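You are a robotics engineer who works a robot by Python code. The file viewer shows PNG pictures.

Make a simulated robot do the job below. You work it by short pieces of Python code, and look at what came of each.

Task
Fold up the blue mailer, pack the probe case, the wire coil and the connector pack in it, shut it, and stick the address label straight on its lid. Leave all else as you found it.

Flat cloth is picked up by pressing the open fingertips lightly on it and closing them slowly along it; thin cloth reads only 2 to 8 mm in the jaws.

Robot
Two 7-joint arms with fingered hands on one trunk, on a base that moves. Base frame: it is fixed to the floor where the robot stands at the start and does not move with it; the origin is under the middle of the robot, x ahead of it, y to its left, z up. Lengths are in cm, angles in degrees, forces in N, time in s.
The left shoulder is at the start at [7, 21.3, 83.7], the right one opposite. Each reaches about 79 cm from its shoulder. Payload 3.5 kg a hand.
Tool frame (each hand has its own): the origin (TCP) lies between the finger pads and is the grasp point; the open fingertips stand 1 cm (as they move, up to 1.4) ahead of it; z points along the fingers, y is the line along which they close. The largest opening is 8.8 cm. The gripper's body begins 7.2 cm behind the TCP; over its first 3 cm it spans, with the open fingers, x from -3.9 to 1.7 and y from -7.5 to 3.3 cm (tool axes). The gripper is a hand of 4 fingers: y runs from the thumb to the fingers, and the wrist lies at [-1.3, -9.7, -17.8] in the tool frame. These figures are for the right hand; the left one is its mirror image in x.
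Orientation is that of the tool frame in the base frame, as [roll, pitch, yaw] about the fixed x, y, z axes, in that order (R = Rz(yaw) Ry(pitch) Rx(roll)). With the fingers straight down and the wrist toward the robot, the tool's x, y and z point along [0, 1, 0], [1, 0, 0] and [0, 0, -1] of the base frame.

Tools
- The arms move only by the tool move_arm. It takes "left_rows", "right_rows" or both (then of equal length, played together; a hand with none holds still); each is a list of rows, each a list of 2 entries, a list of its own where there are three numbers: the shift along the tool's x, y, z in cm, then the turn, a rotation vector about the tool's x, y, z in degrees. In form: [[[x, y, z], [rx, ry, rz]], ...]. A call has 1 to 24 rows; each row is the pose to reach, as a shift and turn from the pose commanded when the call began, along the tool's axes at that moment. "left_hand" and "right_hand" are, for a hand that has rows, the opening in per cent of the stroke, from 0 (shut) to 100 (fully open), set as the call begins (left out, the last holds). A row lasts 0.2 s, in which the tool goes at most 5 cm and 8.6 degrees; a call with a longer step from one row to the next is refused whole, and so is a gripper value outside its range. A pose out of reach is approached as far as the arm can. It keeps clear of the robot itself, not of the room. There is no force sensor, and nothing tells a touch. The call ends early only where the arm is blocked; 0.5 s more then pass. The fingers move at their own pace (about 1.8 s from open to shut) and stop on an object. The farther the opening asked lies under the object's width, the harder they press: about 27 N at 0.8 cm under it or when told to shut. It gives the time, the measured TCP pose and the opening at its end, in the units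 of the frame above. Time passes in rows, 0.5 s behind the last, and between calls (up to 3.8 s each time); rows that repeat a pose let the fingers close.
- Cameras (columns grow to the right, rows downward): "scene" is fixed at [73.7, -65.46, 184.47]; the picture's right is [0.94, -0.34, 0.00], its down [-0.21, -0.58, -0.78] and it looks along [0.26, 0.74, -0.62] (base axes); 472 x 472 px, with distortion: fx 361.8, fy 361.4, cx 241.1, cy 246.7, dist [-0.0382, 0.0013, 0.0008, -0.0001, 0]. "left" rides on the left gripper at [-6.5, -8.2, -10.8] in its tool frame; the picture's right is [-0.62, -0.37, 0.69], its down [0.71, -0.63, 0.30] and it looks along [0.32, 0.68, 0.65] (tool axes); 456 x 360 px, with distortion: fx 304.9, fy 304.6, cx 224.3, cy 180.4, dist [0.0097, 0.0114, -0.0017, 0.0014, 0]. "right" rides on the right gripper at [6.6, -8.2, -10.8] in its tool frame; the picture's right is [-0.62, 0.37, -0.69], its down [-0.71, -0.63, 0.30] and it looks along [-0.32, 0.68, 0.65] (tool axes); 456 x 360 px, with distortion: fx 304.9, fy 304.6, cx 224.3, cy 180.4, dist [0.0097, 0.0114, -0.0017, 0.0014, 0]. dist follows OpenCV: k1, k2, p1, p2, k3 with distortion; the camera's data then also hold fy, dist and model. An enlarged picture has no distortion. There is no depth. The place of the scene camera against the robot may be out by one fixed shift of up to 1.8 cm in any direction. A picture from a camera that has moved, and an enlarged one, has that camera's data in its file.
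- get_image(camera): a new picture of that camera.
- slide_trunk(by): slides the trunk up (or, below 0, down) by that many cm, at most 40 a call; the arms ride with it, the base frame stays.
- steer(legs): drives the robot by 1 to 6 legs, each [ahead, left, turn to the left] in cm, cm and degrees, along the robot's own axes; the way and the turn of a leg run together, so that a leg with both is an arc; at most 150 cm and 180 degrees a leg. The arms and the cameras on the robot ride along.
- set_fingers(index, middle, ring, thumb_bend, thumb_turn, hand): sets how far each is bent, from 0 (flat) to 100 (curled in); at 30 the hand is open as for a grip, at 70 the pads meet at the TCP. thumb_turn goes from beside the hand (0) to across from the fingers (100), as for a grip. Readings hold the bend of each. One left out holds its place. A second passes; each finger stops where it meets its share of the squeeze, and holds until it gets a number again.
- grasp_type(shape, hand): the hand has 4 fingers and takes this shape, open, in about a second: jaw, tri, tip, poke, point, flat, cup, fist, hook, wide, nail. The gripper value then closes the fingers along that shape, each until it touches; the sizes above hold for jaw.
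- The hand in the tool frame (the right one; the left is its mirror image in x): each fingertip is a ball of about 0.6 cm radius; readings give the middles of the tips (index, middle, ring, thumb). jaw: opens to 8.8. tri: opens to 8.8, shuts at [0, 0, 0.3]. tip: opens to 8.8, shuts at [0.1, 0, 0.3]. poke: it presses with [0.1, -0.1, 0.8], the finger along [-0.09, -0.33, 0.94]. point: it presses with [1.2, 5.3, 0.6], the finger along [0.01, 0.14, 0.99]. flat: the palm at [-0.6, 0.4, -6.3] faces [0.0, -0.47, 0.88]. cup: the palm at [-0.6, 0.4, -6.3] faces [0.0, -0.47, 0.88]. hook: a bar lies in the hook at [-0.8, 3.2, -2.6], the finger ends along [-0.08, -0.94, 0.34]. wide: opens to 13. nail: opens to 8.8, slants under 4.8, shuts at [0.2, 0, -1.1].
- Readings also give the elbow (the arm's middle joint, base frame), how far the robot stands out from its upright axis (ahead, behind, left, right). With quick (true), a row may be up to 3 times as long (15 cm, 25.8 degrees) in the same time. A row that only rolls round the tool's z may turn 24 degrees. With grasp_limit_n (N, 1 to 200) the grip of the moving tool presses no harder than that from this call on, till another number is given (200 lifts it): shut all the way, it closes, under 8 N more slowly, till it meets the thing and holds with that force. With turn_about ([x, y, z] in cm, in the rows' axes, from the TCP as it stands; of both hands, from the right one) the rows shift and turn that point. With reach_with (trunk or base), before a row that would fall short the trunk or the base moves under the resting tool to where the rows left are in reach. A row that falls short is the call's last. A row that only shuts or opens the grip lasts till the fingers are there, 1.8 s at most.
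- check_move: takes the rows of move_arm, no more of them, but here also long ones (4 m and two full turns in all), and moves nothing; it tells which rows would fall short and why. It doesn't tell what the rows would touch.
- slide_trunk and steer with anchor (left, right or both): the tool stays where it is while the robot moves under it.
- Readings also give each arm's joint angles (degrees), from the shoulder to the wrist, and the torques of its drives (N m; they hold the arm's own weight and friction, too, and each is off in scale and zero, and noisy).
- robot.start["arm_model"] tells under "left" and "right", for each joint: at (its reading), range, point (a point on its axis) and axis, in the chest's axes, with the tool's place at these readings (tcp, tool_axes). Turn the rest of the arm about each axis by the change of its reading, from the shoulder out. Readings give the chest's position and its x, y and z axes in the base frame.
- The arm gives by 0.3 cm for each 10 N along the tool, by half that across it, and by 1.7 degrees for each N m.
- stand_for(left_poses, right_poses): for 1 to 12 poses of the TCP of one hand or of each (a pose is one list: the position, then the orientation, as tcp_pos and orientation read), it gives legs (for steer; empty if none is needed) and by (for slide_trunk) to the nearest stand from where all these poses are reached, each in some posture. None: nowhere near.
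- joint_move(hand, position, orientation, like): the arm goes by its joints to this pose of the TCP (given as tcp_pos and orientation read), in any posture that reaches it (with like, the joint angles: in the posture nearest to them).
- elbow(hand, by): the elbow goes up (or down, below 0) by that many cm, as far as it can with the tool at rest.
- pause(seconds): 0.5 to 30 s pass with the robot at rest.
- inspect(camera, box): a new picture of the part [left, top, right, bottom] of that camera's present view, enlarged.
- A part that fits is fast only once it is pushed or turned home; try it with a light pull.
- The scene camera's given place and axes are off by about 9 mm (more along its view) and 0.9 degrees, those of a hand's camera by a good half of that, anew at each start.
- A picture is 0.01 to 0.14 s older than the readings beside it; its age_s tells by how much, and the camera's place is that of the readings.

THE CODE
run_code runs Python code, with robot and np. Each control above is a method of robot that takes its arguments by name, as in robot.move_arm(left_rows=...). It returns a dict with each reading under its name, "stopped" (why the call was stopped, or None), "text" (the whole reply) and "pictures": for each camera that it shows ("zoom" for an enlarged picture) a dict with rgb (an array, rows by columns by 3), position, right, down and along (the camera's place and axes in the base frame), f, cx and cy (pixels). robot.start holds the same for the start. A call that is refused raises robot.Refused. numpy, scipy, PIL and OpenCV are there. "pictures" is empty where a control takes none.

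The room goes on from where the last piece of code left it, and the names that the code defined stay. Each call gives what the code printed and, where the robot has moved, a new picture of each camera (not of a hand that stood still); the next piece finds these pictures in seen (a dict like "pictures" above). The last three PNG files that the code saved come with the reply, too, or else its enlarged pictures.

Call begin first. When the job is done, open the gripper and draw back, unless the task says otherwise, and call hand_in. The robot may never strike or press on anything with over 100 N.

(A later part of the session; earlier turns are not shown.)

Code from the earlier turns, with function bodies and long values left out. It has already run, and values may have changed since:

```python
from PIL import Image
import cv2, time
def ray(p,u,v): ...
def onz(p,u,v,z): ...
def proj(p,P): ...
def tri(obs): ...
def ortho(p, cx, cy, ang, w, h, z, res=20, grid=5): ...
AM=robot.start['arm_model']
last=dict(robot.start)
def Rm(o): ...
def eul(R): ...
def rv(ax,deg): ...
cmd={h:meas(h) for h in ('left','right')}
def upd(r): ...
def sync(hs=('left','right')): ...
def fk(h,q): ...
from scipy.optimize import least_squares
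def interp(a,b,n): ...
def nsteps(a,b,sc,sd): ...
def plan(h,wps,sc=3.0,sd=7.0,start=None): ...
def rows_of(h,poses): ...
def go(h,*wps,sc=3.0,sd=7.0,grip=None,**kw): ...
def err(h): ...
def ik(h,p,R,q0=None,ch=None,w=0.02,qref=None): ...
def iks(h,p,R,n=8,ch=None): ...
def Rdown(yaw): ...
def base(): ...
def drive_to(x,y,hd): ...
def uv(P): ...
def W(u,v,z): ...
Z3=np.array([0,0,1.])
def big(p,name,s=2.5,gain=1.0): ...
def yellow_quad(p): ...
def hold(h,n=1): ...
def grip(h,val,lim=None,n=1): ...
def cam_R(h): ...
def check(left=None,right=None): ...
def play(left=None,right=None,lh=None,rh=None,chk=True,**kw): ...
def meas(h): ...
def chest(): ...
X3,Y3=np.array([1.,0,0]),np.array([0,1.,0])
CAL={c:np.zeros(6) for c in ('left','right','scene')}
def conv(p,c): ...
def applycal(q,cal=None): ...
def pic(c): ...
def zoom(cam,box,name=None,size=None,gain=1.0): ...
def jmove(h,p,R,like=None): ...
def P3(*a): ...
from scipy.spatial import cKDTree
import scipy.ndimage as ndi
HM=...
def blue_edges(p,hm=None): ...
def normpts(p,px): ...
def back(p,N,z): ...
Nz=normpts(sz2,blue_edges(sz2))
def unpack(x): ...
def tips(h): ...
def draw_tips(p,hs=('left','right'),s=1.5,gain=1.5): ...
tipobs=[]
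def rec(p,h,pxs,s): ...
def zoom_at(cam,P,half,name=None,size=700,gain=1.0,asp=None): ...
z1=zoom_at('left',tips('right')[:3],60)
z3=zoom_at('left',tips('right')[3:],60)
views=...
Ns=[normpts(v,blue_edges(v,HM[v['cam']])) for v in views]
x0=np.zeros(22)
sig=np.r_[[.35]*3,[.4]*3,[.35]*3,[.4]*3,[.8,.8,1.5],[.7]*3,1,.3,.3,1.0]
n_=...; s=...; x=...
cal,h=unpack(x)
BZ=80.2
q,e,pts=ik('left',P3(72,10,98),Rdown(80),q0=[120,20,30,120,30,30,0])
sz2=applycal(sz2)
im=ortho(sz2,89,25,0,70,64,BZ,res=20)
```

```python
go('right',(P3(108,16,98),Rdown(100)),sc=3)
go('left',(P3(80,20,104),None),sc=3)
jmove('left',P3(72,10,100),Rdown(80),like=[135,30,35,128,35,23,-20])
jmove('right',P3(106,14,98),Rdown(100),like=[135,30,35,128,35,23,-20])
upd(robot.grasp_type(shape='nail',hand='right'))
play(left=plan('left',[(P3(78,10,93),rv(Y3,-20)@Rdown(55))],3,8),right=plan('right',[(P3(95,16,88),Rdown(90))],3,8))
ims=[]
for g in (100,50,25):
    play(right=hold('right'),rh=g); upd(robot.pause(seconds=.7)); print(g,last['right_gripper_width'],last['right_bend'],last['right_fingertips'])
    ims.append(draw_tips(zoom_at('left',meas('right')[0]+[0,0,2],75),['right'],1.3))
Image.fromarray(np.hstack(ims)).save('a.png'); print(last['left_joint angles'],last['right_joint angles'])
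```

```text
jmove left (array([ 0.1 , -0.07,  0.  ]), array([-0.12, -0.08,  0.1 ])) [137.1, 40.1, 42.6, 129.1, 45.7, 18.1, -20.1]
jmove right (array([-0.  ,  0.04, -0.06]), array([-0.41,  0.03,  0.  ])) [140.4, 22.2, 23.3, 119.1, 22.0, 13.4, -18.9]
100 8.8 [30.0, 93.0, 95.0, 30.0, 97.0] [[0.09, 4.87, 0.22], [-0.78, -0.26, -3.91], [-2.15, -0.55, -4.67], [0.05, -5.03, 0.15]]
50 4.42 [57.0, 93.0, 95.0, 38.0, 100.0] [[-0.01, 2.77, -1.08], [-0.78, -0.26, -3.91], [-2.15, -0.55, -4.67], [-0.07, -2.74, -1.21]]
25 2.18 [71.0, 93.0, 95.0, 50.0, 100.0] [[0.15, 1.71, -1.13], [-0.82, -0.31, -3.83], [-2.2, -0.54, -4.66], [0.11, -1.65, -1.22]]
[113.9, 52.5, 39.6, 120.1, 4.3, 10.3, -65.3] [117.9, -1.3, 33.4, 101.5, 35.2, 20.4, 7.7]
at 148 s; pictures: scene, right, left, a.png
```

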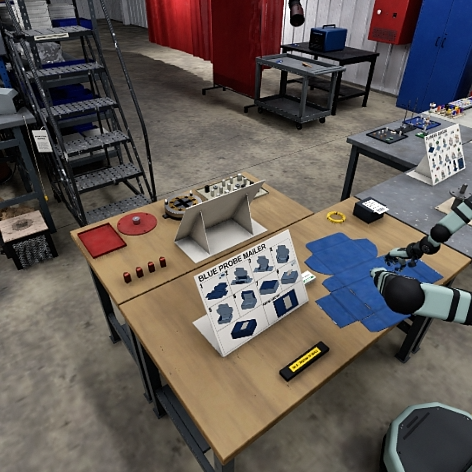

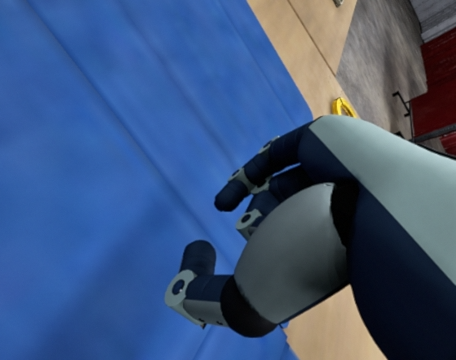

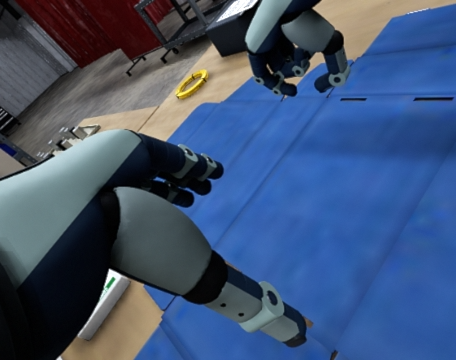

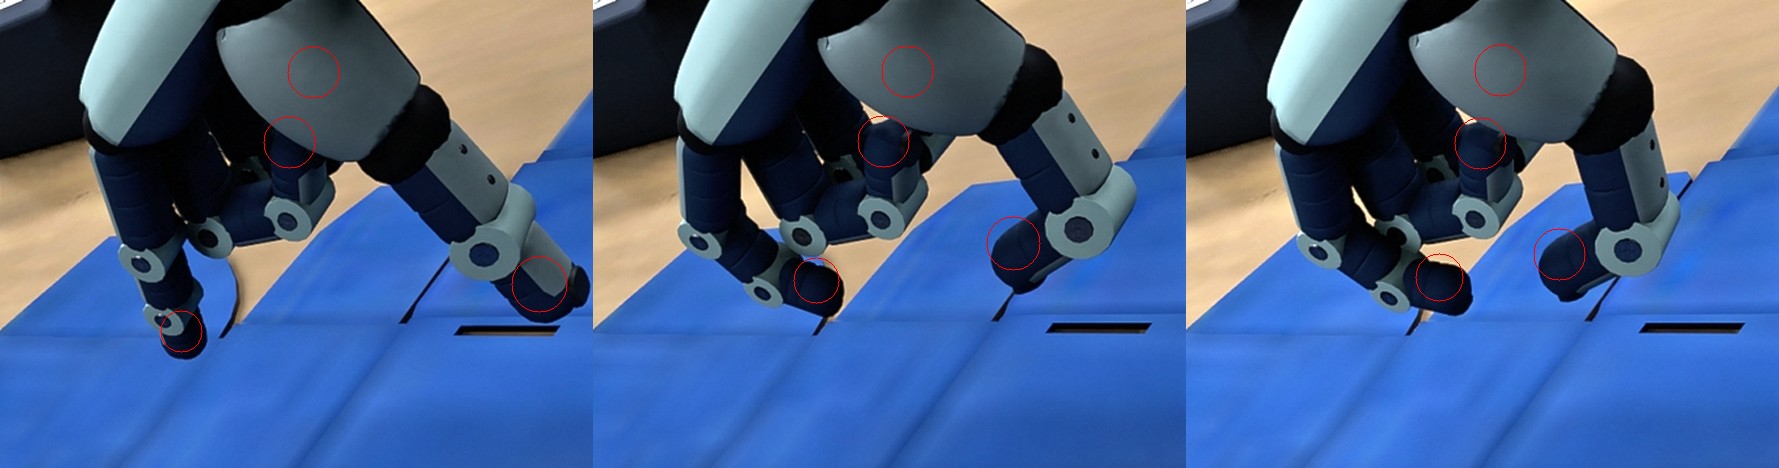

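```python
A_,B_,HW=12.85,8.25,7.85
def mir(P,sx=1,sy=1): return [(x*sx,y*sy) for x,y in P]
ear=[(12.6,8.55),(20.2,8.55),(20.2,14.3),(17.9,15.6),(12.6,15.9)]
dust=[(11.8,16.2),(12.6,16.2),(14,16.8),(16,18.6),(17.7,21),(18.7,23.2),(18.7,29.1),(11.8,31.5)]
PAN={'base':(None,None,None,[(-A_,-B_),(A_,-B_),(A_,B_),(-A_,B_)]),
 'F':('base',(0,-B_),(-1,0),[(-12.6,-B_),(12.6,-B_),(12.6,-16.1),(-12.6,-16.1)]),
 'K':('base',(0,B_),(1,0),[(-12.6,B_),(12.6,B_),(12.6,16.1),(-12.6,16.1)]),
 'lid':('K',(0,16.1),(1,0),[(-11.8,16.1),(11.8,16.1),(11.8,32.1),(-11.8,32.1)]),
 'T':('lid',(0,32.1),(1,0),[(-11.4,32.1),(11.4,32.1),(11.4,37.7),(10.9,39),(9.5,39.5),(-9.5,39.5),(-10.9,39),(-11.4,37.7)])}
for n,s in (('R',1),('L',-1)):
    PAN['eF'+n]=('F',(12.6*s,0),(0,-s),mir(ear,s,-1)); PAN['eK'+n]=('K',(12.6*s,0),(0,-s),mir(ear,s,1))
    PAN['d'+n]=('lid',(11.8*s,0),(0,-s),mir(dust,s))
    PAN['S'+n]=('base',(A_*s,0),(0,-s),mir([(A_,-8.25),(20.7,-8.25),(20.7,8.25),(A_,8.25)],s))
    PAN['s'+n]=('S'+n,(20.7*s,0),(0,-s),mir([(20.7,-7.9),(21.3,-7.9),(21.3,7.9),(20.7,7.9)],s))
    PAN['I'+n]=('s'+n,(21.3*s,0),(0,-s),mir([(21.3,-7.75),(29,-7.7),(29,-5.7),(29.4,-5.7),(29.4,-2.9),(29,-2.9),(29,2.9),(29.4,2.9),(29.4,5.7),(29,5.7),(29,7.7),(21.3,7.75)],s))
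box=dict(x=90.4,y=14.7,th=-7.6,z=80.1); ang={k:0. for k in PAN if k!='base'}
def Bfr(b=None):
    b=b or box; return rv(Z3,b['th']),np.array([b['x'],b['y'],b['z']])
def Tpan(n,a=None,b=None):
    a=a or ang
    if n=='base': return Bfr(b)
    par,pt,ax,_=PAN[n]; R,t=Tpan(par,a,b); pt=np.r_[pt,0.]; Ri=rv(np.r_[ax,0.],a[n])
    return R@Ri, R@(pt-Ri@pt)+t
def pp(n,x,y,z=0,a=None,b=None):
    R,t=Tpan(n,a,b); return R@np.array([x,y,z],float)+t
def poly(n,a=None,b=None):
    R,t=Tpan(n,a,b); P=np.array(PAN[n][3],float); return np.c_[P,np.zeros(len(P))]@R.T+t
def Bp(x,y,z): return pp('base',x,y,z)
def BR(R): return Bfr()[0]@R
def toB(P): R,t=Bfr(); return (np.array(P)-t)@R
def overlay(p,s=2,gain=1.4,names=None,a=None,b=None,tp=True):
    im=draw_tips(p,('left','right') if tp else (),s,gain)
    for n in names or PAN:
        P=poly(n,a,b); P=np.vstack([np.linspace(P[i],P[(i+1)%len(P)],5) for i in range(len(P))])
        if ((P-p['position'])@p['along']).min()<2: continue
        px=(proj(p,P)+.5)*s
        if np.abs(px).max()<2e4: cv2.polylines(im,[np.round(px*8).astype(np.int32)],True,(255,255,0),1,cv2.LINE_AA,3)
    return im
Image.fromarray(overlay(sz2,2.6,tp=False)).save('a.png')
```

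```text
at 148 s; pictures: a.png
```

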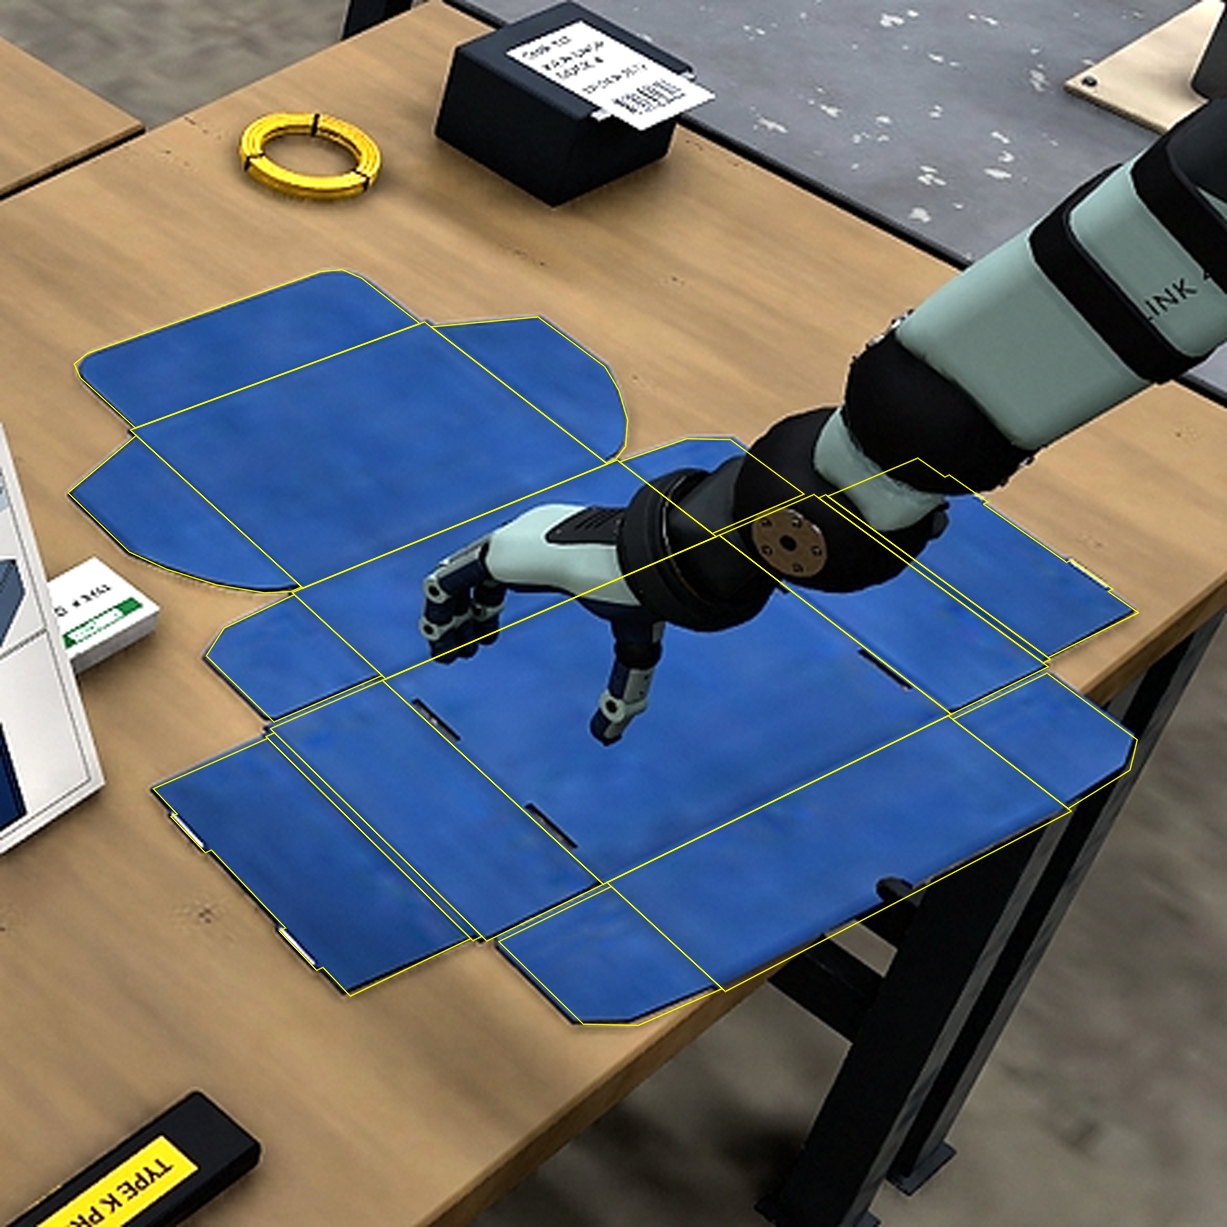

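```python
play(left=plan('left',[(P3(72,14,100),Rdown(75))],3,8),right=plan('right',[(P3(106,16,98),Rdown(100))],3,8))
zoom('scene',[305,285,365,345],'a.png',900,1.5)
zoom('scene',[295,225,355,285],'b.png',900,1.5)
```

```text
at 150 s; pictures: scene, right, left, a.png, b.png
```

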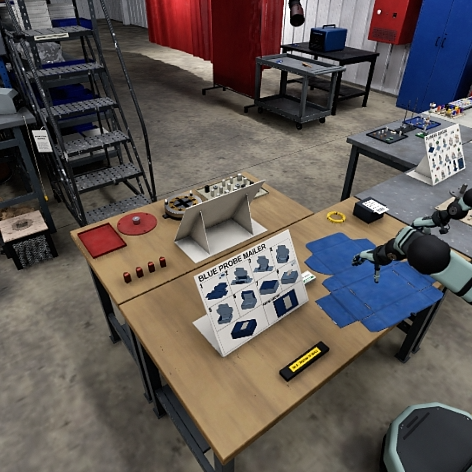

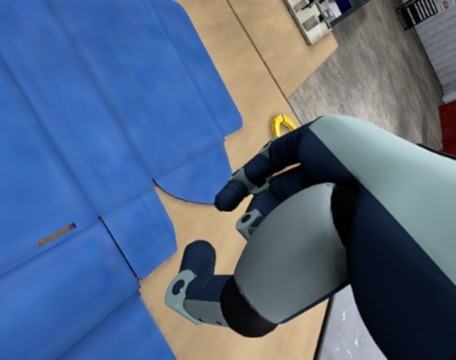

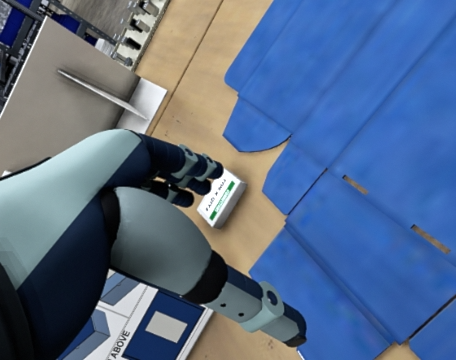

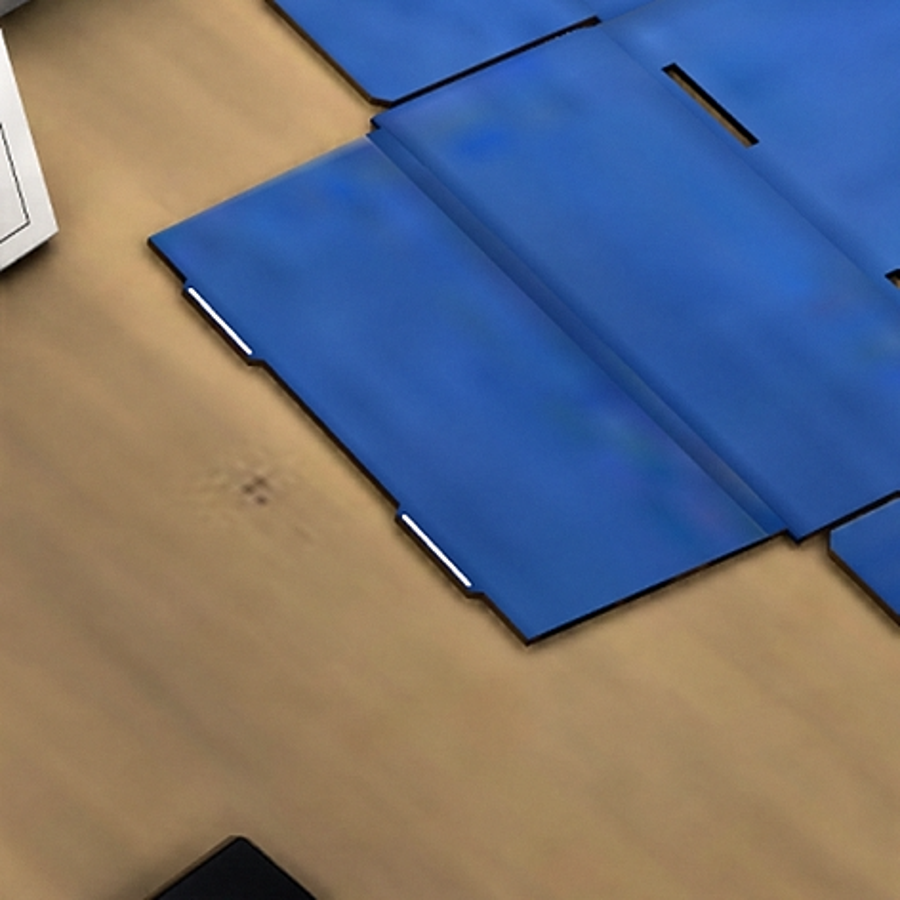

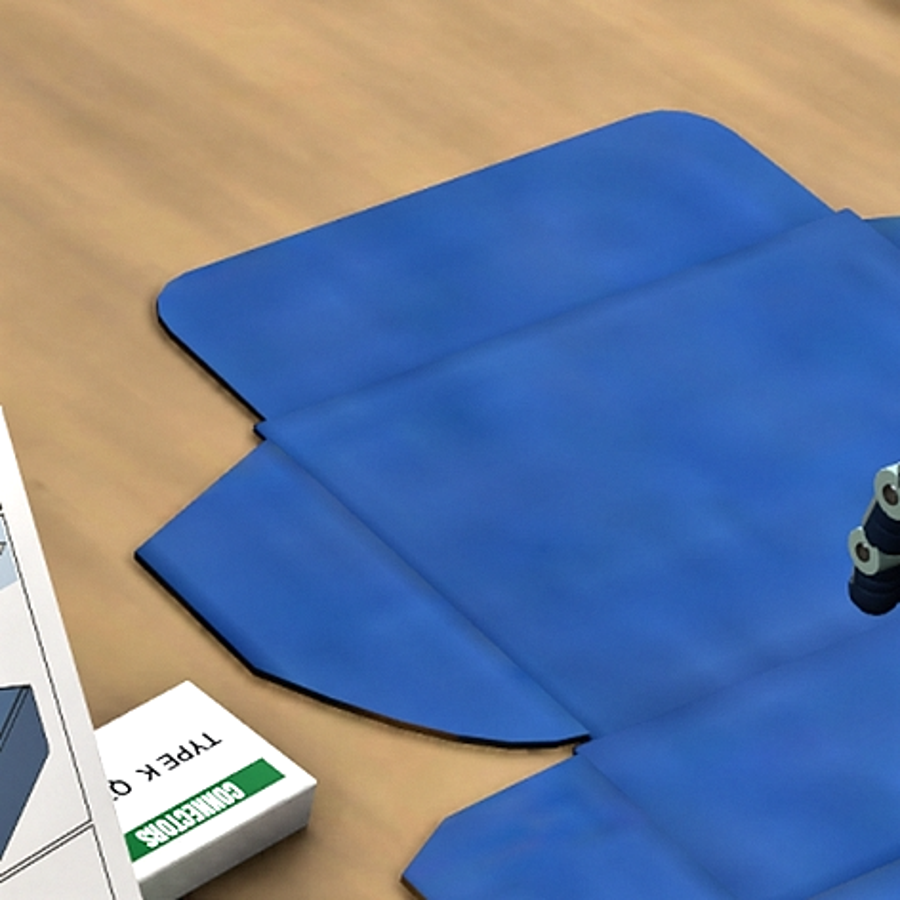

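```python
def tipl(h,i): return np.array(last[h+'_fingertips'][i],float)
def at(tl,P,R): return (np.array(P,float)-R@np.array(tl,float),R)
def st(): 
    for h in ('left','right'): e=err(h); print(h,'err',e[0],e[1],'bend',last[h+'_bend'],'q',np.round(last[h+'_joint angles']))
Rl=BR(Rdown(25))
play(right=hold('right'),rh=50); upd(robot.pause(seconds=.5)); thR=tipl('right',3); print(thR)
def wall_pt(n,a,r,x,off=0.72):
    # point behind panel n (F or K), at fold angle a, distance r from the crease
    s=-1 if n=='F' else 1; aa=dict(ang); aa[n]=a
    return pp(n,x,s*(B_+r),-off,aa)
Rr=BR(rv(X3,35)@Rdown(90))
P0=wall_pt('F',0,10,8,1.4)
play(left=plan('left',[(Bp(-5,4,8),Rl),(Bp(-5,4,2),Rl)],3,8),right=plan('right',[at(thR,P0+[0,0,8],Rr)],3,8))
st()
```

```text
[ 0.03 -2.81 -1.14]
right hand would fall short: row 5, 6, 7, 8, 9, 10 (row 5: the arm would meet the robot's body; short by 1.2 cm and 2.0 degrees; the last pose is in reach with the trunk moved by 5.0 cm; with reach_with the robot looks for a place from which the rows are in reach)
left fingertips at the last pose, as now bent (base frame): [[163.2, 21.7, 81.9], [162.5, 22.9, 81.7], [161.7, 24.0, 82.1], [154.8, 16.4, 82.0]]
right fingertips at the last pose, as now bent (base frame): [[174.6, 4.2, 89.8], [176.2, 0.2, 90.4], [177.6, -0.2, 90.8], [175.5, -0.4, 86.7]]
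Traceback (most recent call last):
  File "code41", line 13, in <module>
    play(left=plan('left',[(Bp(-5,4,8),Rl),(Bp(-5,4,2),Rl)],3,8),right=plan('right',[at(thR,P0+[0,0,8],Rr)],3,8))
    ~~~~^^^^^^^^^^^^^^^^^^^^^^^^^^^^^^^^^^^^^^^^^^^^^^^^^^^^^^^^^^^^^^^^^^^^^^^^^^^^^^^^^^^^^^^^^^^^^^^^^^^^^^^^^
  File "code28", line 12, in play
    if 'short' in t: print(t[:600]); raise RuntimeError('unreachable')
                                     ^^^^^^^^^^^^^^^^^^^^^^^^^^^^^^^^^
RuntimeError: unreachable
at 152 s; pictures: scene, right
```

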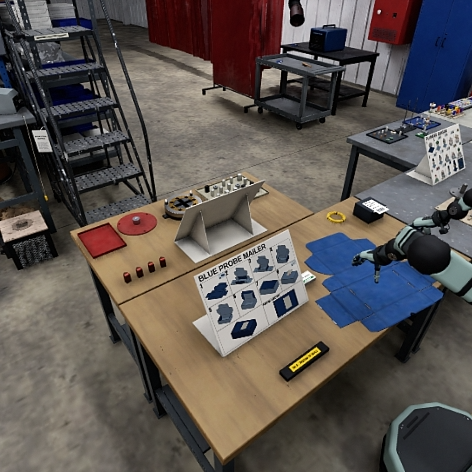

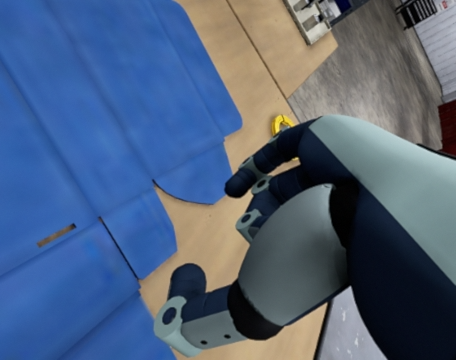

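```python
QN=[115,25,35,105,30,25,-20]
def chest_at(u,v,z,hd=90): return np.array([u,v,z],float), rv(Z3,hd)
def margin(h,poses,ch=None,q0=None):
    q=np.array(QN if q0 is None else q0,float); rg=np.array(AM[h]['range']); out=[]
    for p,R in poses:
        q,e,pts=ik(h,p,R,q,ch); m=np.min(np.minimum(q-rg[:,0],rg[:,1]-q)); out.append((m if e<0.3 else -e,q,pts))
    return out
def front_pose(a,x=8,r=6.8,off=0.72,yaw=105):
    pitch=np.interp(a,[0,90,150],[30,5,0]); return at(thR,wall_pt('F',a,r,x,off),BR(rv(X3,pitch)@Rdown(yaw)))
PR=[front_pose(0,r=10,off=1.4)]+[front_pose(a) for a in (0,45,90,140)]
PL=[(Bp(-5,4,1),Rl)]
for v in (-41,-47,-53):
  for z in (112,120,128):
    ch=chest_at(87,v,z,85)
    print(v,z,[round(o[0]) for o in margin('right',PR,ch)],[round(o[0]) for o in margin('left',PL,ch)])
print(chest()[0],base())
```

```text
-41 112 [15, 18, 15, 0, -2] [39]
-41 120 [18, 24, 26, 35, 42] [35]
-41 128 [19, 20, 39, 46, 42] [24]
-47 112 [24, 28, 29, 40, 38] [27]
-47 120 [27, 34, 37, 42, 38] [-1]
-47 128 [27, 33, 45, 42, 35] [-4]
-53 112 [34, 40, 41, 38, 30] [-4]
-53 120 [37, 41, 44, 38, 28] [-6]
-53 128 [31, 35, 41, 36, 15] [-9]
[ 88.98 -36.34 119.88] [179.93 -37.17 106.9 ]
at 152 s; pictures: none, as the robot has not moved
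```

```python
upd(robot.steer(legs=[[-7.5,2,0]])); upd(robot.slide_trunk(by=-3)); sync(); print(chest()[0])
Rl=BR(Rdown(35))
P0=front_pose(0,r=10.2,off=1.5)
play(left=plan('left',[(Bp(-5,3.5,9),Rl),(Bp(-5,3.5,2),Rl)],3,8),right=plan('right',[(P0[0]+[0,0,8],P0[1]),(P0[0]+[0,0,2.5],P0[1])],3,8))
go('left',(Bp(-5,3.5,0.6),Rl),sc=.5)
st(); print(toB(tips('left')),toB(tips('right')))
def look(cam='scene',box_=(330,235,460,365),name='a.png',s=2,gain=1.4,ov=True,names=None):
    p=zoom(cam,box_) if box_ else pic(cam)
    Image.fromarray(overlay(p,s,gain,names) if ov else draw_tips(p,(),s,gain)).save(name); return p
p=look('right',None)
```

```text
[ 86.74 -44.34 117.01]
left hand would fall short: row 11 (row 11: the arm is stretched; short by 2.1 cm and 0.0 degrees; the last pose is in reach with the trunk moved by -5.0 cm; with reach_with the robot looks for a place from which the rows are in reach)
left fingertips at the last pose, as now bent (base frame): [[162.8, 21.8, 81.9], [161.9, 22.9, 81.7], [160.9, 23.9, 82.1], [155.5, 15.2, 82.0]]
right fingertips at the last pose, as now bent (base frame): [[173.2, 3.8, 83.6], [175.5, 0.3, 84.7], [176.8, 0.2, 85.3], [175.5, -0.5, 80.9]]
Traceback (most recent call last):
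  File "code43", line 4, in <module>
    play(left=plan('left',[(Bp(-5,3.5,9),Rl),(Bp(-5,3.5,2),Rl)],3,8),right=plan('right',[(P0[0]+[0,0,8],P0[1]),(P0[0]+[0,0,2.5],P0[1])],3,8))
    ~~~~^^^^^^^^^^^^^^^^^^^^^^^^^^^^^^^^^^^^^^^^^^^^^^^^^^^^^^^^^^^^^^^^^^^^^^^^^^^^^^^^^^^^^^^^^^^^^^^^^^^^^^^^^^^^^^^^^^^^^^^^^^^^^^^^^^^^^
  File "code28", line 12, in play
    if 'short' in t: print(t[:600]); raise RuntimeError('unreachable')
                                     ^^^^^^^^^^^^^^^^^^^^^^^^^^^^^^^^^
RuntimeError: unreachable
at 154 s; pictures: scene, right, left
```

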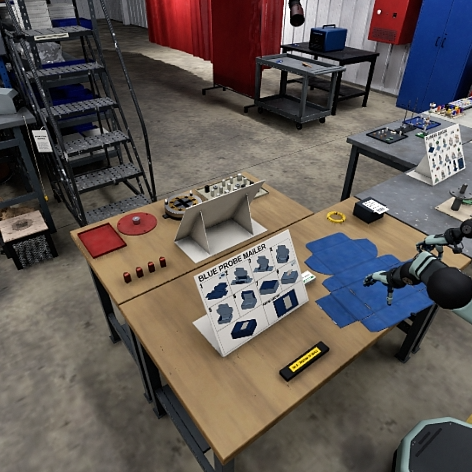

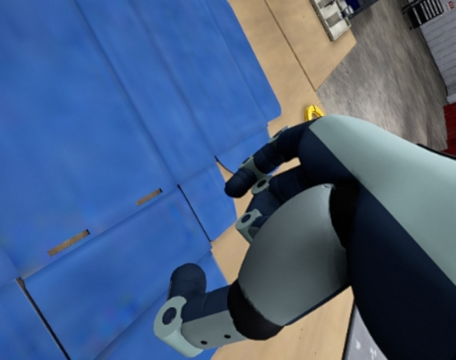

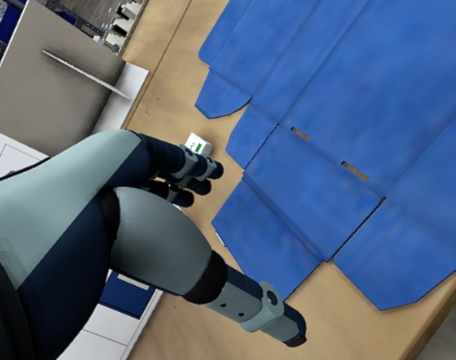

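```python
upd(robot.steer(legs=[[3,0,0]])); upd(robot.slide_trunk(by=-3.5)); sync(); print(chest()[0])
Rl=BR(Rdown(40))
def look(cam='scene',box_=(330,235,460,365),name='a.png',s=2,gain=1.4,ov=True,names=None):
    p=zoom(cam,box_) if box_ else pic(cam)
    Image.fromarray(overlay(p,s,gain,names) if ov else draw_tips(p,(),s,gain)).save(name); return p
play(left=plan('left',[(Bp(-6,3,9),Rl),(Bp(-6,3,2),Rl)],3,8),right=plan('right',[(P0[0]+[0,0,8],P0[1]),(P0[0]+[0,0,2.5],P0[1])],3,8))
go('left',(Bp(-6,3,0.65),Rl),sc=.5)
st(); print(toB(tips('left')),toB(tips('right')))
p=look('right',None)
```

```text
[ 87.06 -41.2  113.62]
right hand would fall short: row 5, 6, 7, 8, 9, 10 (row 5: the arm would meet the robot's body; short by 1.3 cm and 2.0 degrees; another posture of the arm reaches the last pose; with reach_with the robot looks for a place from which the rows are in reach)
left fingertips at the last pose, as now bent (base frame): [[161.6, 21.6, 81.9], [160.6, 22.6, 81.7], [159.5, 23.5, 82.1], [154.9, 14.4, 81.9]]
right fingertips at the last pose, as now bent (base frame): [[173.2, 3.8, 83.5], [175.5, 0.3, 84.7], [176.9, 0.2, 85.3], [175.5, -0.6, 80.9]]
Traceback (most recent call last):
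  File "code44", line 6, in <module>
    play(left=plan('left',[(Bp(-6,3,9),Rl),(Bp(-6,3,2),Rl)],3,8),right=plan('right',[(P0[0]+[0,0,8],P0[1]),(P0[0]+[0,0,2.5],P0[1])],3,8))
    ~~~~^^^^^^^^^^^^^^^^^^^^^^^^^^^^^^^^^^^^^^^^^^^^^^^^^^^^^^^^^^^^^^^^^^^^^^^^^^^^^^^^^^^^^^^^^^^^^^^^^^^^^^^^^^^^^^^^^^^^^^^^^^^^^^^^^
  File "code28", line 12, in play
    if 'short' in t: print(t[:600]); raise RuntimeError('unreachable')
                                     ^^^^^^^^^^^^^^^^^^^^^^^^^^^^^^^^^
RuntimeError: unreachable
at 157 s; pictures: scene, right, left
```

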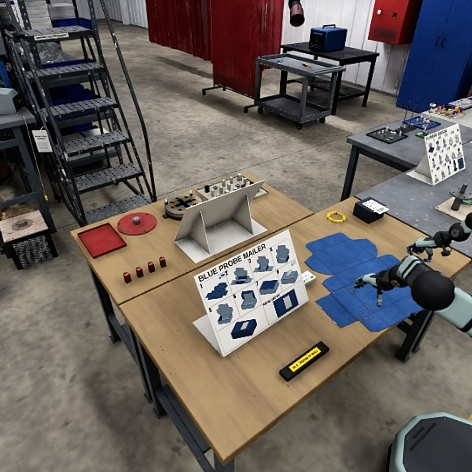

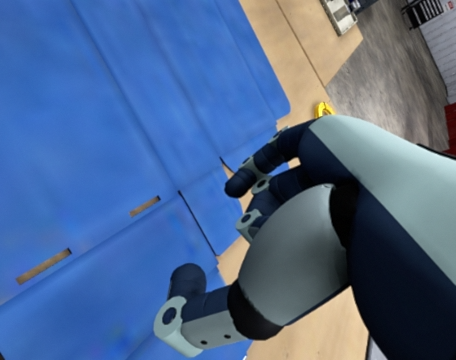

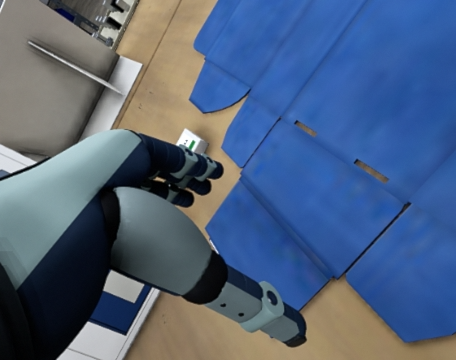

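```python
print(last['right_joint angles'])
tgt=(P0[0]+[0,0,9],P0[1])
q,e,pts=ik('right',*tgt,q0=QN); print(q,e,pts[3])
jmove('right',*tgt,like=q)
print(check(left=plan('left',[(Bp(-6,3,9),Rl),(Bp(-6,3,.6),Rl)],3,8))[:200])
path=plan('right',[P0,front_pose(0,r=6.8,off=1.5)]+[front_pose(a) for a in range(0,141,10)],2,8)
print(check(right=path)[:300])
```

```text
[138.2, 20.8, 22.5, 113.5, 19.9, 10.6, -20.7]
[ 87.42  33.    56.83 142.74   6.53 103.18 -65.5 ] 0.004297875158328936 [122.6   -8.75 109.76]
jmove right (array([ 0.05, -0.08, -0.02]), array([-0.22, -0.29,  0.1 ])) [88.9, 33.0, 55.5, 143.4, 4.2, 103.0, -66.9]
every row is in reach
left fingertips at the last pose, as now bent (base frame): [[161.6, 21.6, 80.5], [160.6, 22.6, 80.3], [159.5, 23.5, 80.7], [154.9, 14.4, 80.5]]
every row is in reach
right fingertips at the last pose, as now bent (base frame): [[170.5, 19.2, 85.1], [172.7, 16.7, 87.8], [174.0, 17.0, 88.5], [173.0, 14.2, 85.0]]
at 159 s; pictures: scene, right
```

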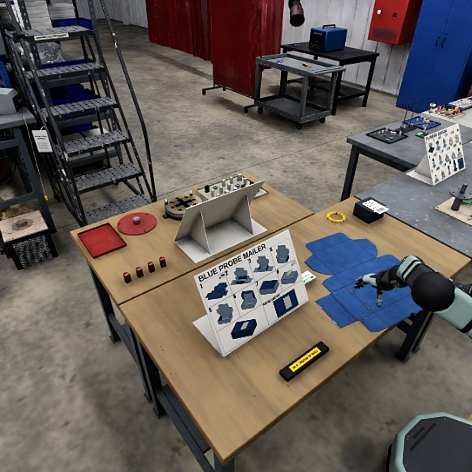

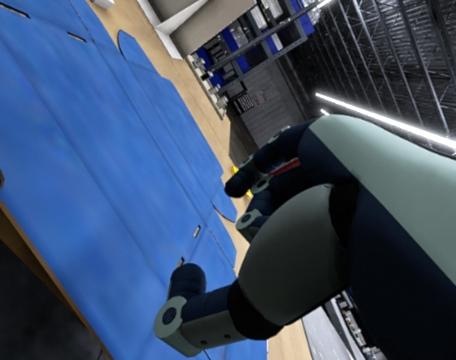

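```python
go('left',(Bp(-6,3,9),Rl),(Bp(-6,3,2),Rl)); go('left',(Bp(-6,3,0.6),Rl),sc=.5)
go('right',P0,sc=2); go('right',front_pose(0,r=6.8,off=1.5),sc=1); st()
go('right',*[front_pose(a) for a in (0,10,20,30)],sc=1); st(); ang['F']=30
print(toB(tips('left')),toB(tips('right')))
p=look()
```

```text
left err [0.12 0.5  0.46] [ 0.53 -0.85 -0.2 ] bend [30.0, 30.0, 30.0, 34.0, 97.0] q [102.  11.  42.  69.   9. -16. -71.]
right err [ 0.04 -0.04  0.14] [-0.05  0.03  0.03] bend [57.0, 93.0, 95.0, 38.0, 100.0] q [ 92.  18.  38. 126.  10.  95. -41.]
left err [0.15 0.37 0.67] [ 0.41 -0.09 -0.1 ] bend [30.0, 30.0, 30.0, 38.0, 98.0] q [102.  11.  42.  68.  10. -16. -70.]
right err [ 0.07 -0.24  0.06] [-0.65 -0.39 -0.15] bend [57.0, 93.0, 95.0, 38.0, 100.0] q [ 69.  42.  79. 132.  16.  86. -74.]
[[-1.83  6.13  1.14]
 [-2.77  7.41  0.84]
 [-3.55  8.37  1.39]
 [-9.86  0.22  1.28]] [[  6.54  -9.7    4.73]
 [  8.24 -13.24   6.33]
 [  9.62 -13.42   7.16]
 [  8.06 -14.79   2.73]]
at 169 s; pictures: scene, right, left, a.png
```

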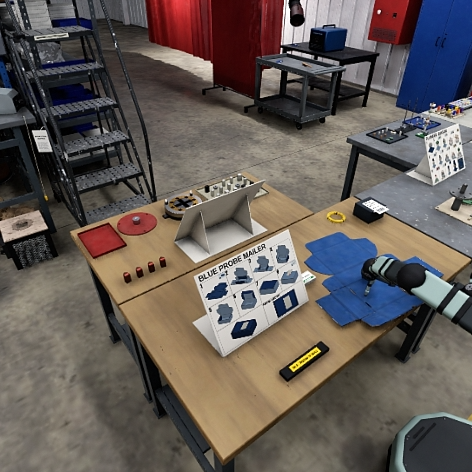

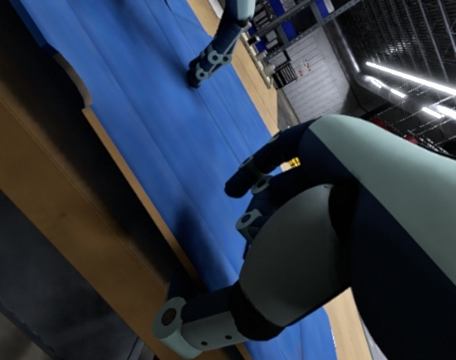

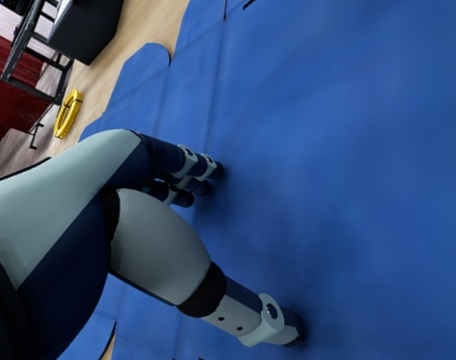

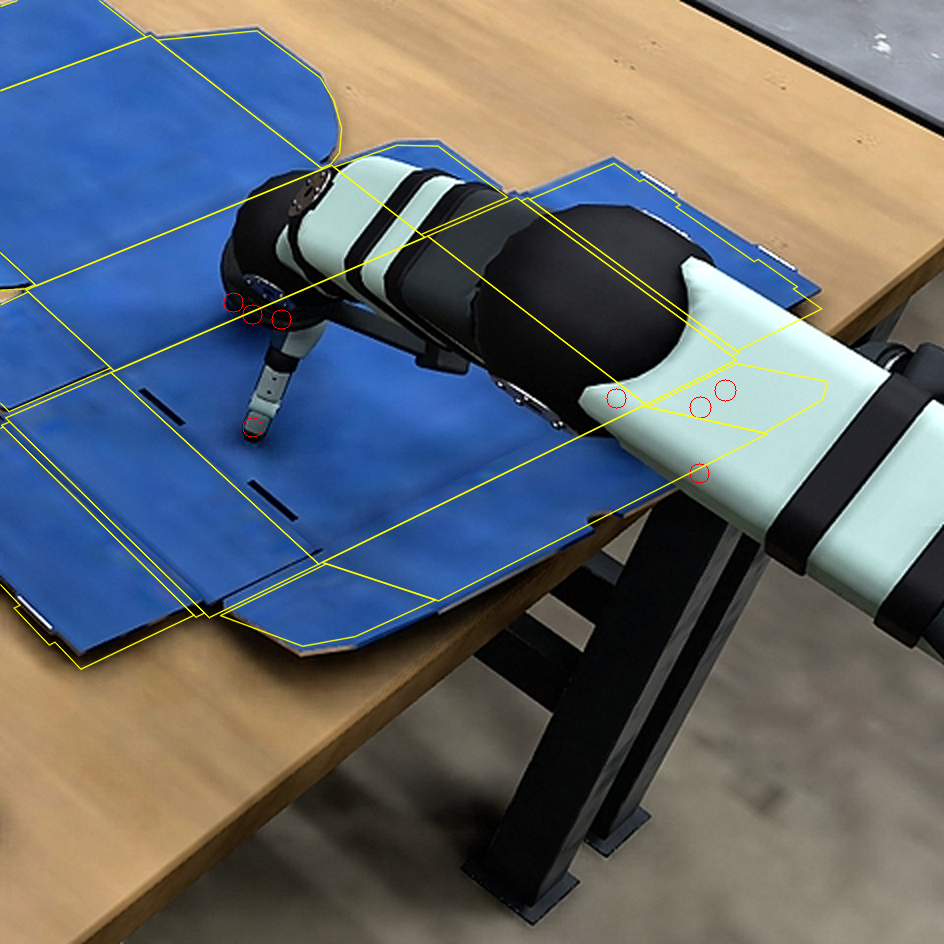

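```python
go('right',*[front_pose(a) for a in range(40,91,10)],sc=1); st(); ang['F']=90
p=look()
```

```text
left err [0.18 0.39 0.54] [ 0.61 -0.21 -0.  ] bend [30.0, 30.0, 30.0, 38.0, 98.0] q [102.  11.  42.  68.   9. -16. -70.]
right err [ 0.03 -0.05 -0.1 ] [0.24 0.23 0.16] bend [57.0, 93.0, 95.0, 38.0, 100.0] q [116.  22.  50. 120.  49.  37.  -8.]
at 176 s; pictures: scene, right, left, a.png
```

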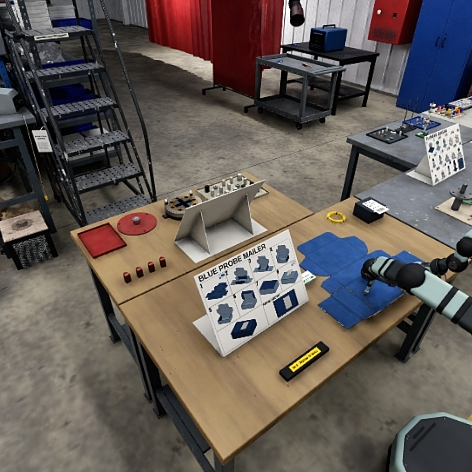

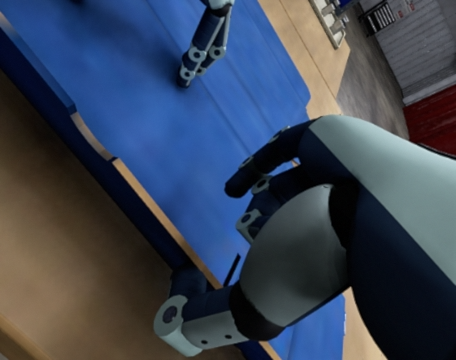

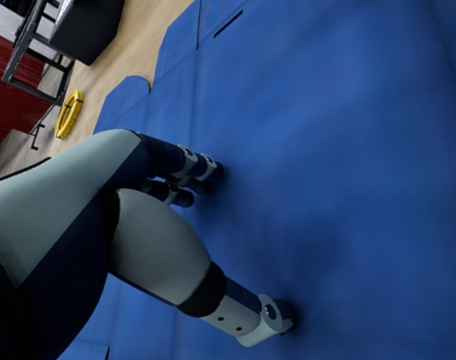

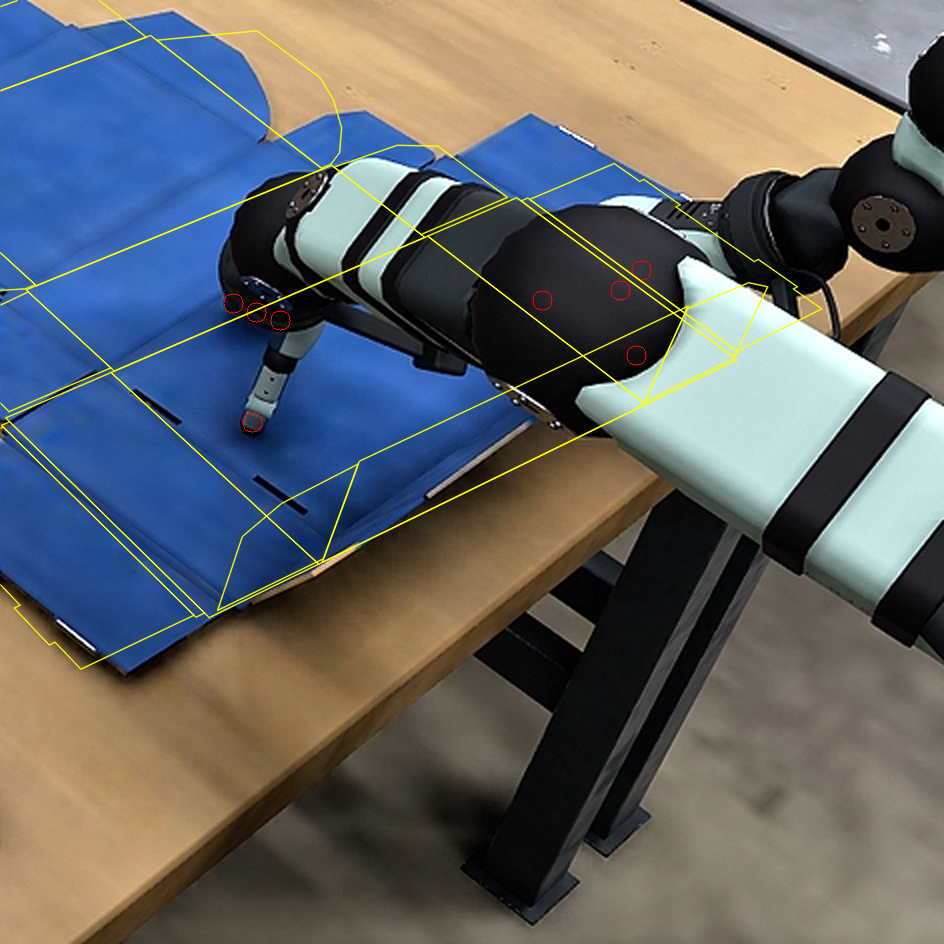

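```python
from scipy.optimize import minimize
def classes(p):
    im=p['rgb'].astype(np.float32); s=cv2.GaussianBlur((im[...,2]-im[...,0])/(im.sum(2)+30),(0,0),0.7)
    blue=(s>0.2)&(im[...,2]>70); wood=(s<-0.06)
    lab,n=ndi.label(blue); z=ndi.sum(blue,lab,range(1,n+1)); blue=np.isin(lab,1+np.where(z>600)[0])
    if p['cam'] in HM and p.get('dist') is not None:
        m=np.zeros(s.shape,np.uint8); cv2.fillPoly(m,[HM[p['cam']].astype(np.int32)],1); blue&=m==0
    return blue,wood
def projf(p,P):
    Q=P-p['position']; z=np.maximum(Q@p['along'],0.5); x=Q@p['right']/z; y=Q@p['down']/z
    if p.get('dist') is not None:
        r2=np.minimum(x*x+y*y,1.5); f=1+p['dist'][0]*r2+p['dist'][1]*r2*r2; x=x*f; y=y*f
    return np.c_[p['f']*x+p['cx'],p.get('fy',p['f'])*y+p['cy']]
def allpoly(a,b):
    T={'base':Bfr(b)}; out={}
    def g(n):
        if n not in T:
            par,pt,ax,_=PAN[n]; R,t=g(par); pt=np.r_[pt,0.]; th=np.radians(a[n]); c,s=np.cos(th),np.sin(th)
            if ax[0]: s*=ax[0]; Ri=np.array([[1,0,0],[0,c,-s],[0,s,c]])
            else: s*=ax[1]; Ri=np.array([[c,0,s],[0,1,0],[-s,0,c]])
            T[n]=(R@Ri,R@(pt-Ri@pt)+t)
        return T[n]
    for n in PAN: R,t=g(n); out[n]=np.array(PAN[n][3],float)@R[:,:2].T+t
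    return out
def Bfr(b=None):
    b=b or box; R=rv(Z3,b['th']); t=np.array([b['x'],b['y'],b['z']])
    if b.get('tilt'): Rt=rv(X3,-b['tilt']); t=t+R@(np.array([0,B_,0])-Rt@np.array([0,B_,0])); R=R@Rt
    return R,t
def setp(keys,x,a=None,b=None):
    a=dict(a or ang); b=dict(b or box)
    for k,v in zip(keys,x): (a if k in a else b)[k]=float(v)
    return a,b
def fit(pics,keys,pts=(),step=None,commit=True,w=30):
    C=[classes(p) for p in pics]; Cf=[(c[1].astype(np.float32)-c[0],c[0].sum()) for c in C]
    def cost(x):
        a,b=setp(keys,x); PP=allpoly(a,b); c=0
        for p,(D,n0) in zip(pics,Cf):
            m=np.zeros(D.shape,np.uint8)
            for P in PP.values():
                if ((P-p['position'])@p['along']).max()>1: cv2.fillPoly(m,[np.round(np.clip(projf(p,P),-8000,8000)*16).astype(np.int32)],255,cv2.LINE_AA,4)
            c+=n0+(D*m).sum()/255
        for p,n,xy,px in pts: c+=w*np.sum((proj(p,pp(n,xy[0],xy[1],0,a,b))[0]-px)**2)
        return c
    x=np.array([(ang[k] if k in ang else box.get(k,0)) for k in keys],float)
    stp=np.array([1.0 if k in 'xyz' else 3 if k in('th','tilt') else 10 for k in keys])
    for sc_ in (1.5,.5,.3):
        s=minimize(cost,x,method='Nelder-Mead',options=dict(initial_simplex=np.vstack([x,x+np.diag(stp*sc_)]),xatol=.02,fatol=2,maxfev=600)); x=s.x
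    print({k:round(float(v),1) for k,v in zip(keys,x)},'cost',round(s.fun))
    if commit: a,b=setp(keys,x); ang.update(a); box.update(b)
SB=(300,215,460,375)
p=zoom('scene',SB); box['th']=6; ang['F']=50; box['tilt']=2; ang['K']=2
fit([p,pic('right'),pic('left')],['x','y','th','F'])
# back the thumb off
pr,Rr=cmd['right']; go('right',(pr+[0,-2.5,-1],None),(pr+[0,-5,0],None),(pr+[4,-7,8],None),sc=1.5); upd(robot.pause(seconds=1))
box['tilt']=0; ang['K']=0; ang['F']=30
p=zoom('scene',SB); fit([p,pic('right'),pic('left')],['x','y','th','F'])
Image.fromarray(overlay(p,2)).save('a.png')
```

```text
{'x': 91.1, 'y': 16.9, 'th': 0.7, 'F': 59.2} cost 1627
{'x': 91.0, 'y': 17.0, 'th': 0.9, 'F': 43.0} cost 444
at 185 s; pictures: scene, right, left, a.png
```

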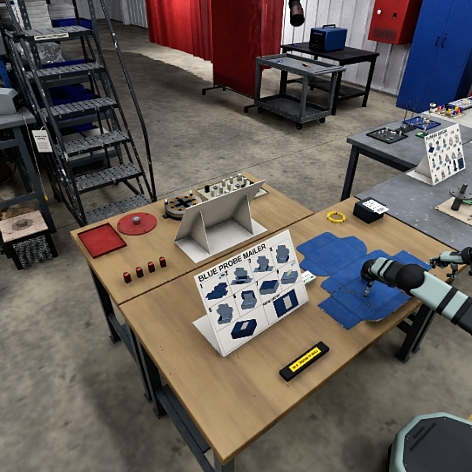

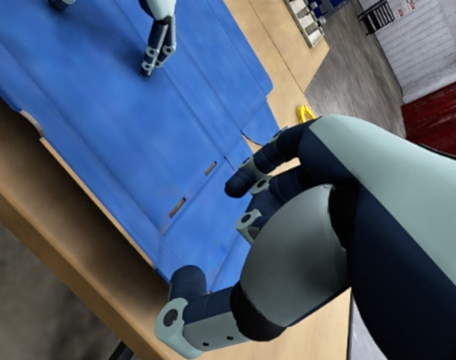

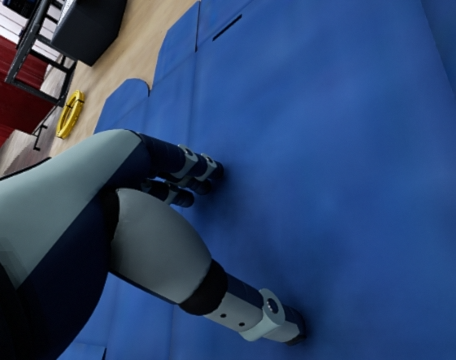

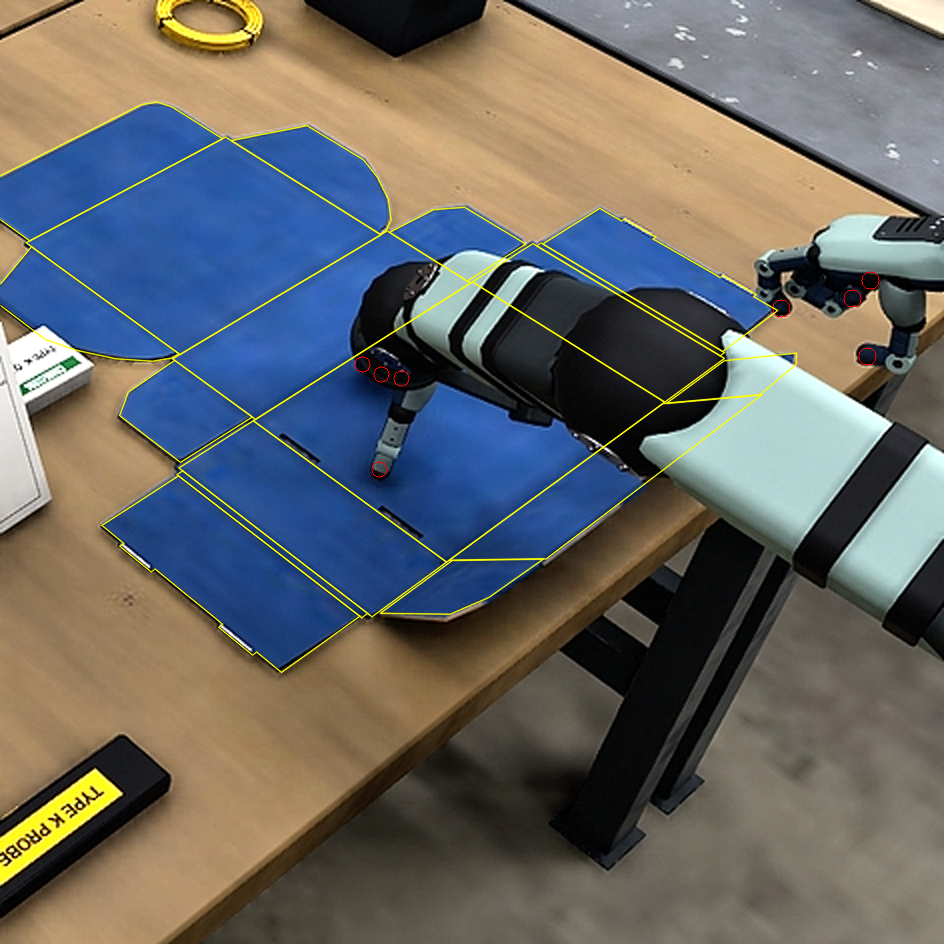

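```python
def front_pose(a,x=2.8,r=6.6,off=0.72,yaw=112):
    pitch=np.interp(a,[30,90,150],[22,5,0]); return at(thR,wall_pt('F',a,r,x,off),BR(rv(X3,pitch)@Rdown(yaw)))
Rl=BR(Rdown(35)); HP=(-2.5,0.8)
go('left',(cmd['left'][0]+[0,0,2.5],None),sc=1.5,grip=70)
go('left',(Bp(*HP,3),Rl),(Bp(*HP,1.5),Rl),sc=2); go('left',(Bp(*HP,0.5),Rl),sc=.5); st(); print(toB(tips('left')))
Pa=front_pose(43,r=9.5,off=1.8)
path=plan('right',[(Pa[0]+[0,-2,3],Pa[1]),Pa,front_pose(43,off=1.8)],2,8)
print(check(right=path+[front_pose(a) for a in range(45,111,8)])[:300])
```

```text
left err [0.1  0.38 0.48] [ 0.37 -0.35 -0.07] bend [42.0, 44.0, 42.0, 41.0, 98.0] q [102.   7.  44.  69.  13. -12. -66.]
right err [-0.01 -0.09 -0.03] [-0.25  0.16  0.35] bend [57.0, 93.0, 95.0, 38.0, 100.0] q [134.  32.  53. 141.  60.  28.   4.]
[[ 0.98  2.92  0.74]
 [-0.07  3.95  0.64]
 [-0.67  5.19  1.09]
 [-5.51 -1.12  0.58]]
every row is in reach
right fingertips at the last pose, as now bent (base frame): [[165.5, 17.2, 86.9], [168.3, 15.3, 89.5], [169.5, 15.8, 90.2], [169.3, 12.9, 86.5]]
at 190 s; pictures: scene, left
```

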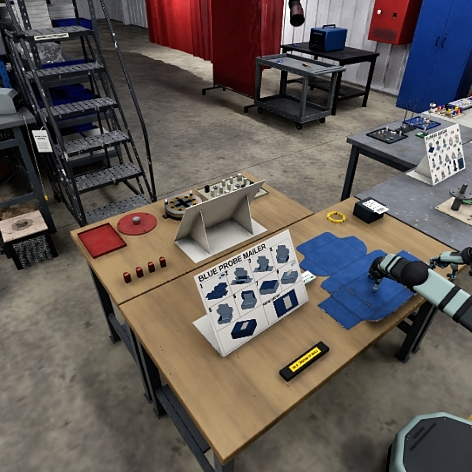

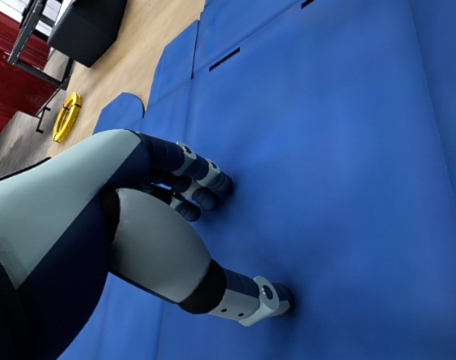

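```python
play(right=path)
go('right',*[front_pose(a) for a in range(45,91,5)],sc=1.5); ang['F']=90
fit([zoom('scene',SB),pic('right')],['x','y','th','F'])
go('right',*[front_pose(a) for a in range(95,112,4)],sc=1.5); ang['F']=110; st()
p=zoom('scene',SB); fit([p,pic('right')],['x','y','th','F'])
Image.fromarray(overlay(p,2)).save('a.png')
```

```text
{'x': 91.0, 'y': 17.2, 'th': 1.1, 'F': 94.2} cost 980
left err [0.03 0.62 0.71] [ 0.43 -0.43  0.13] bend [42.0, 42.0, 42.0, 41.0, 98.0] q [101.   7.  44.  69.  13. -11. -66.]
right err [ 0.05 -0.11  0.09] [-0.2  -0.07 -0.24] bend [57.0, 93.0, 95.0, 38.0, 100.0] q [113.  20.  49. 102.  32.  21. -37.]
{'x': 91.2, 'y': 17.4, 'th': 1.8, 'F': 117.9} cost 604
at 196 s; pictures: scene, right, a.png
```

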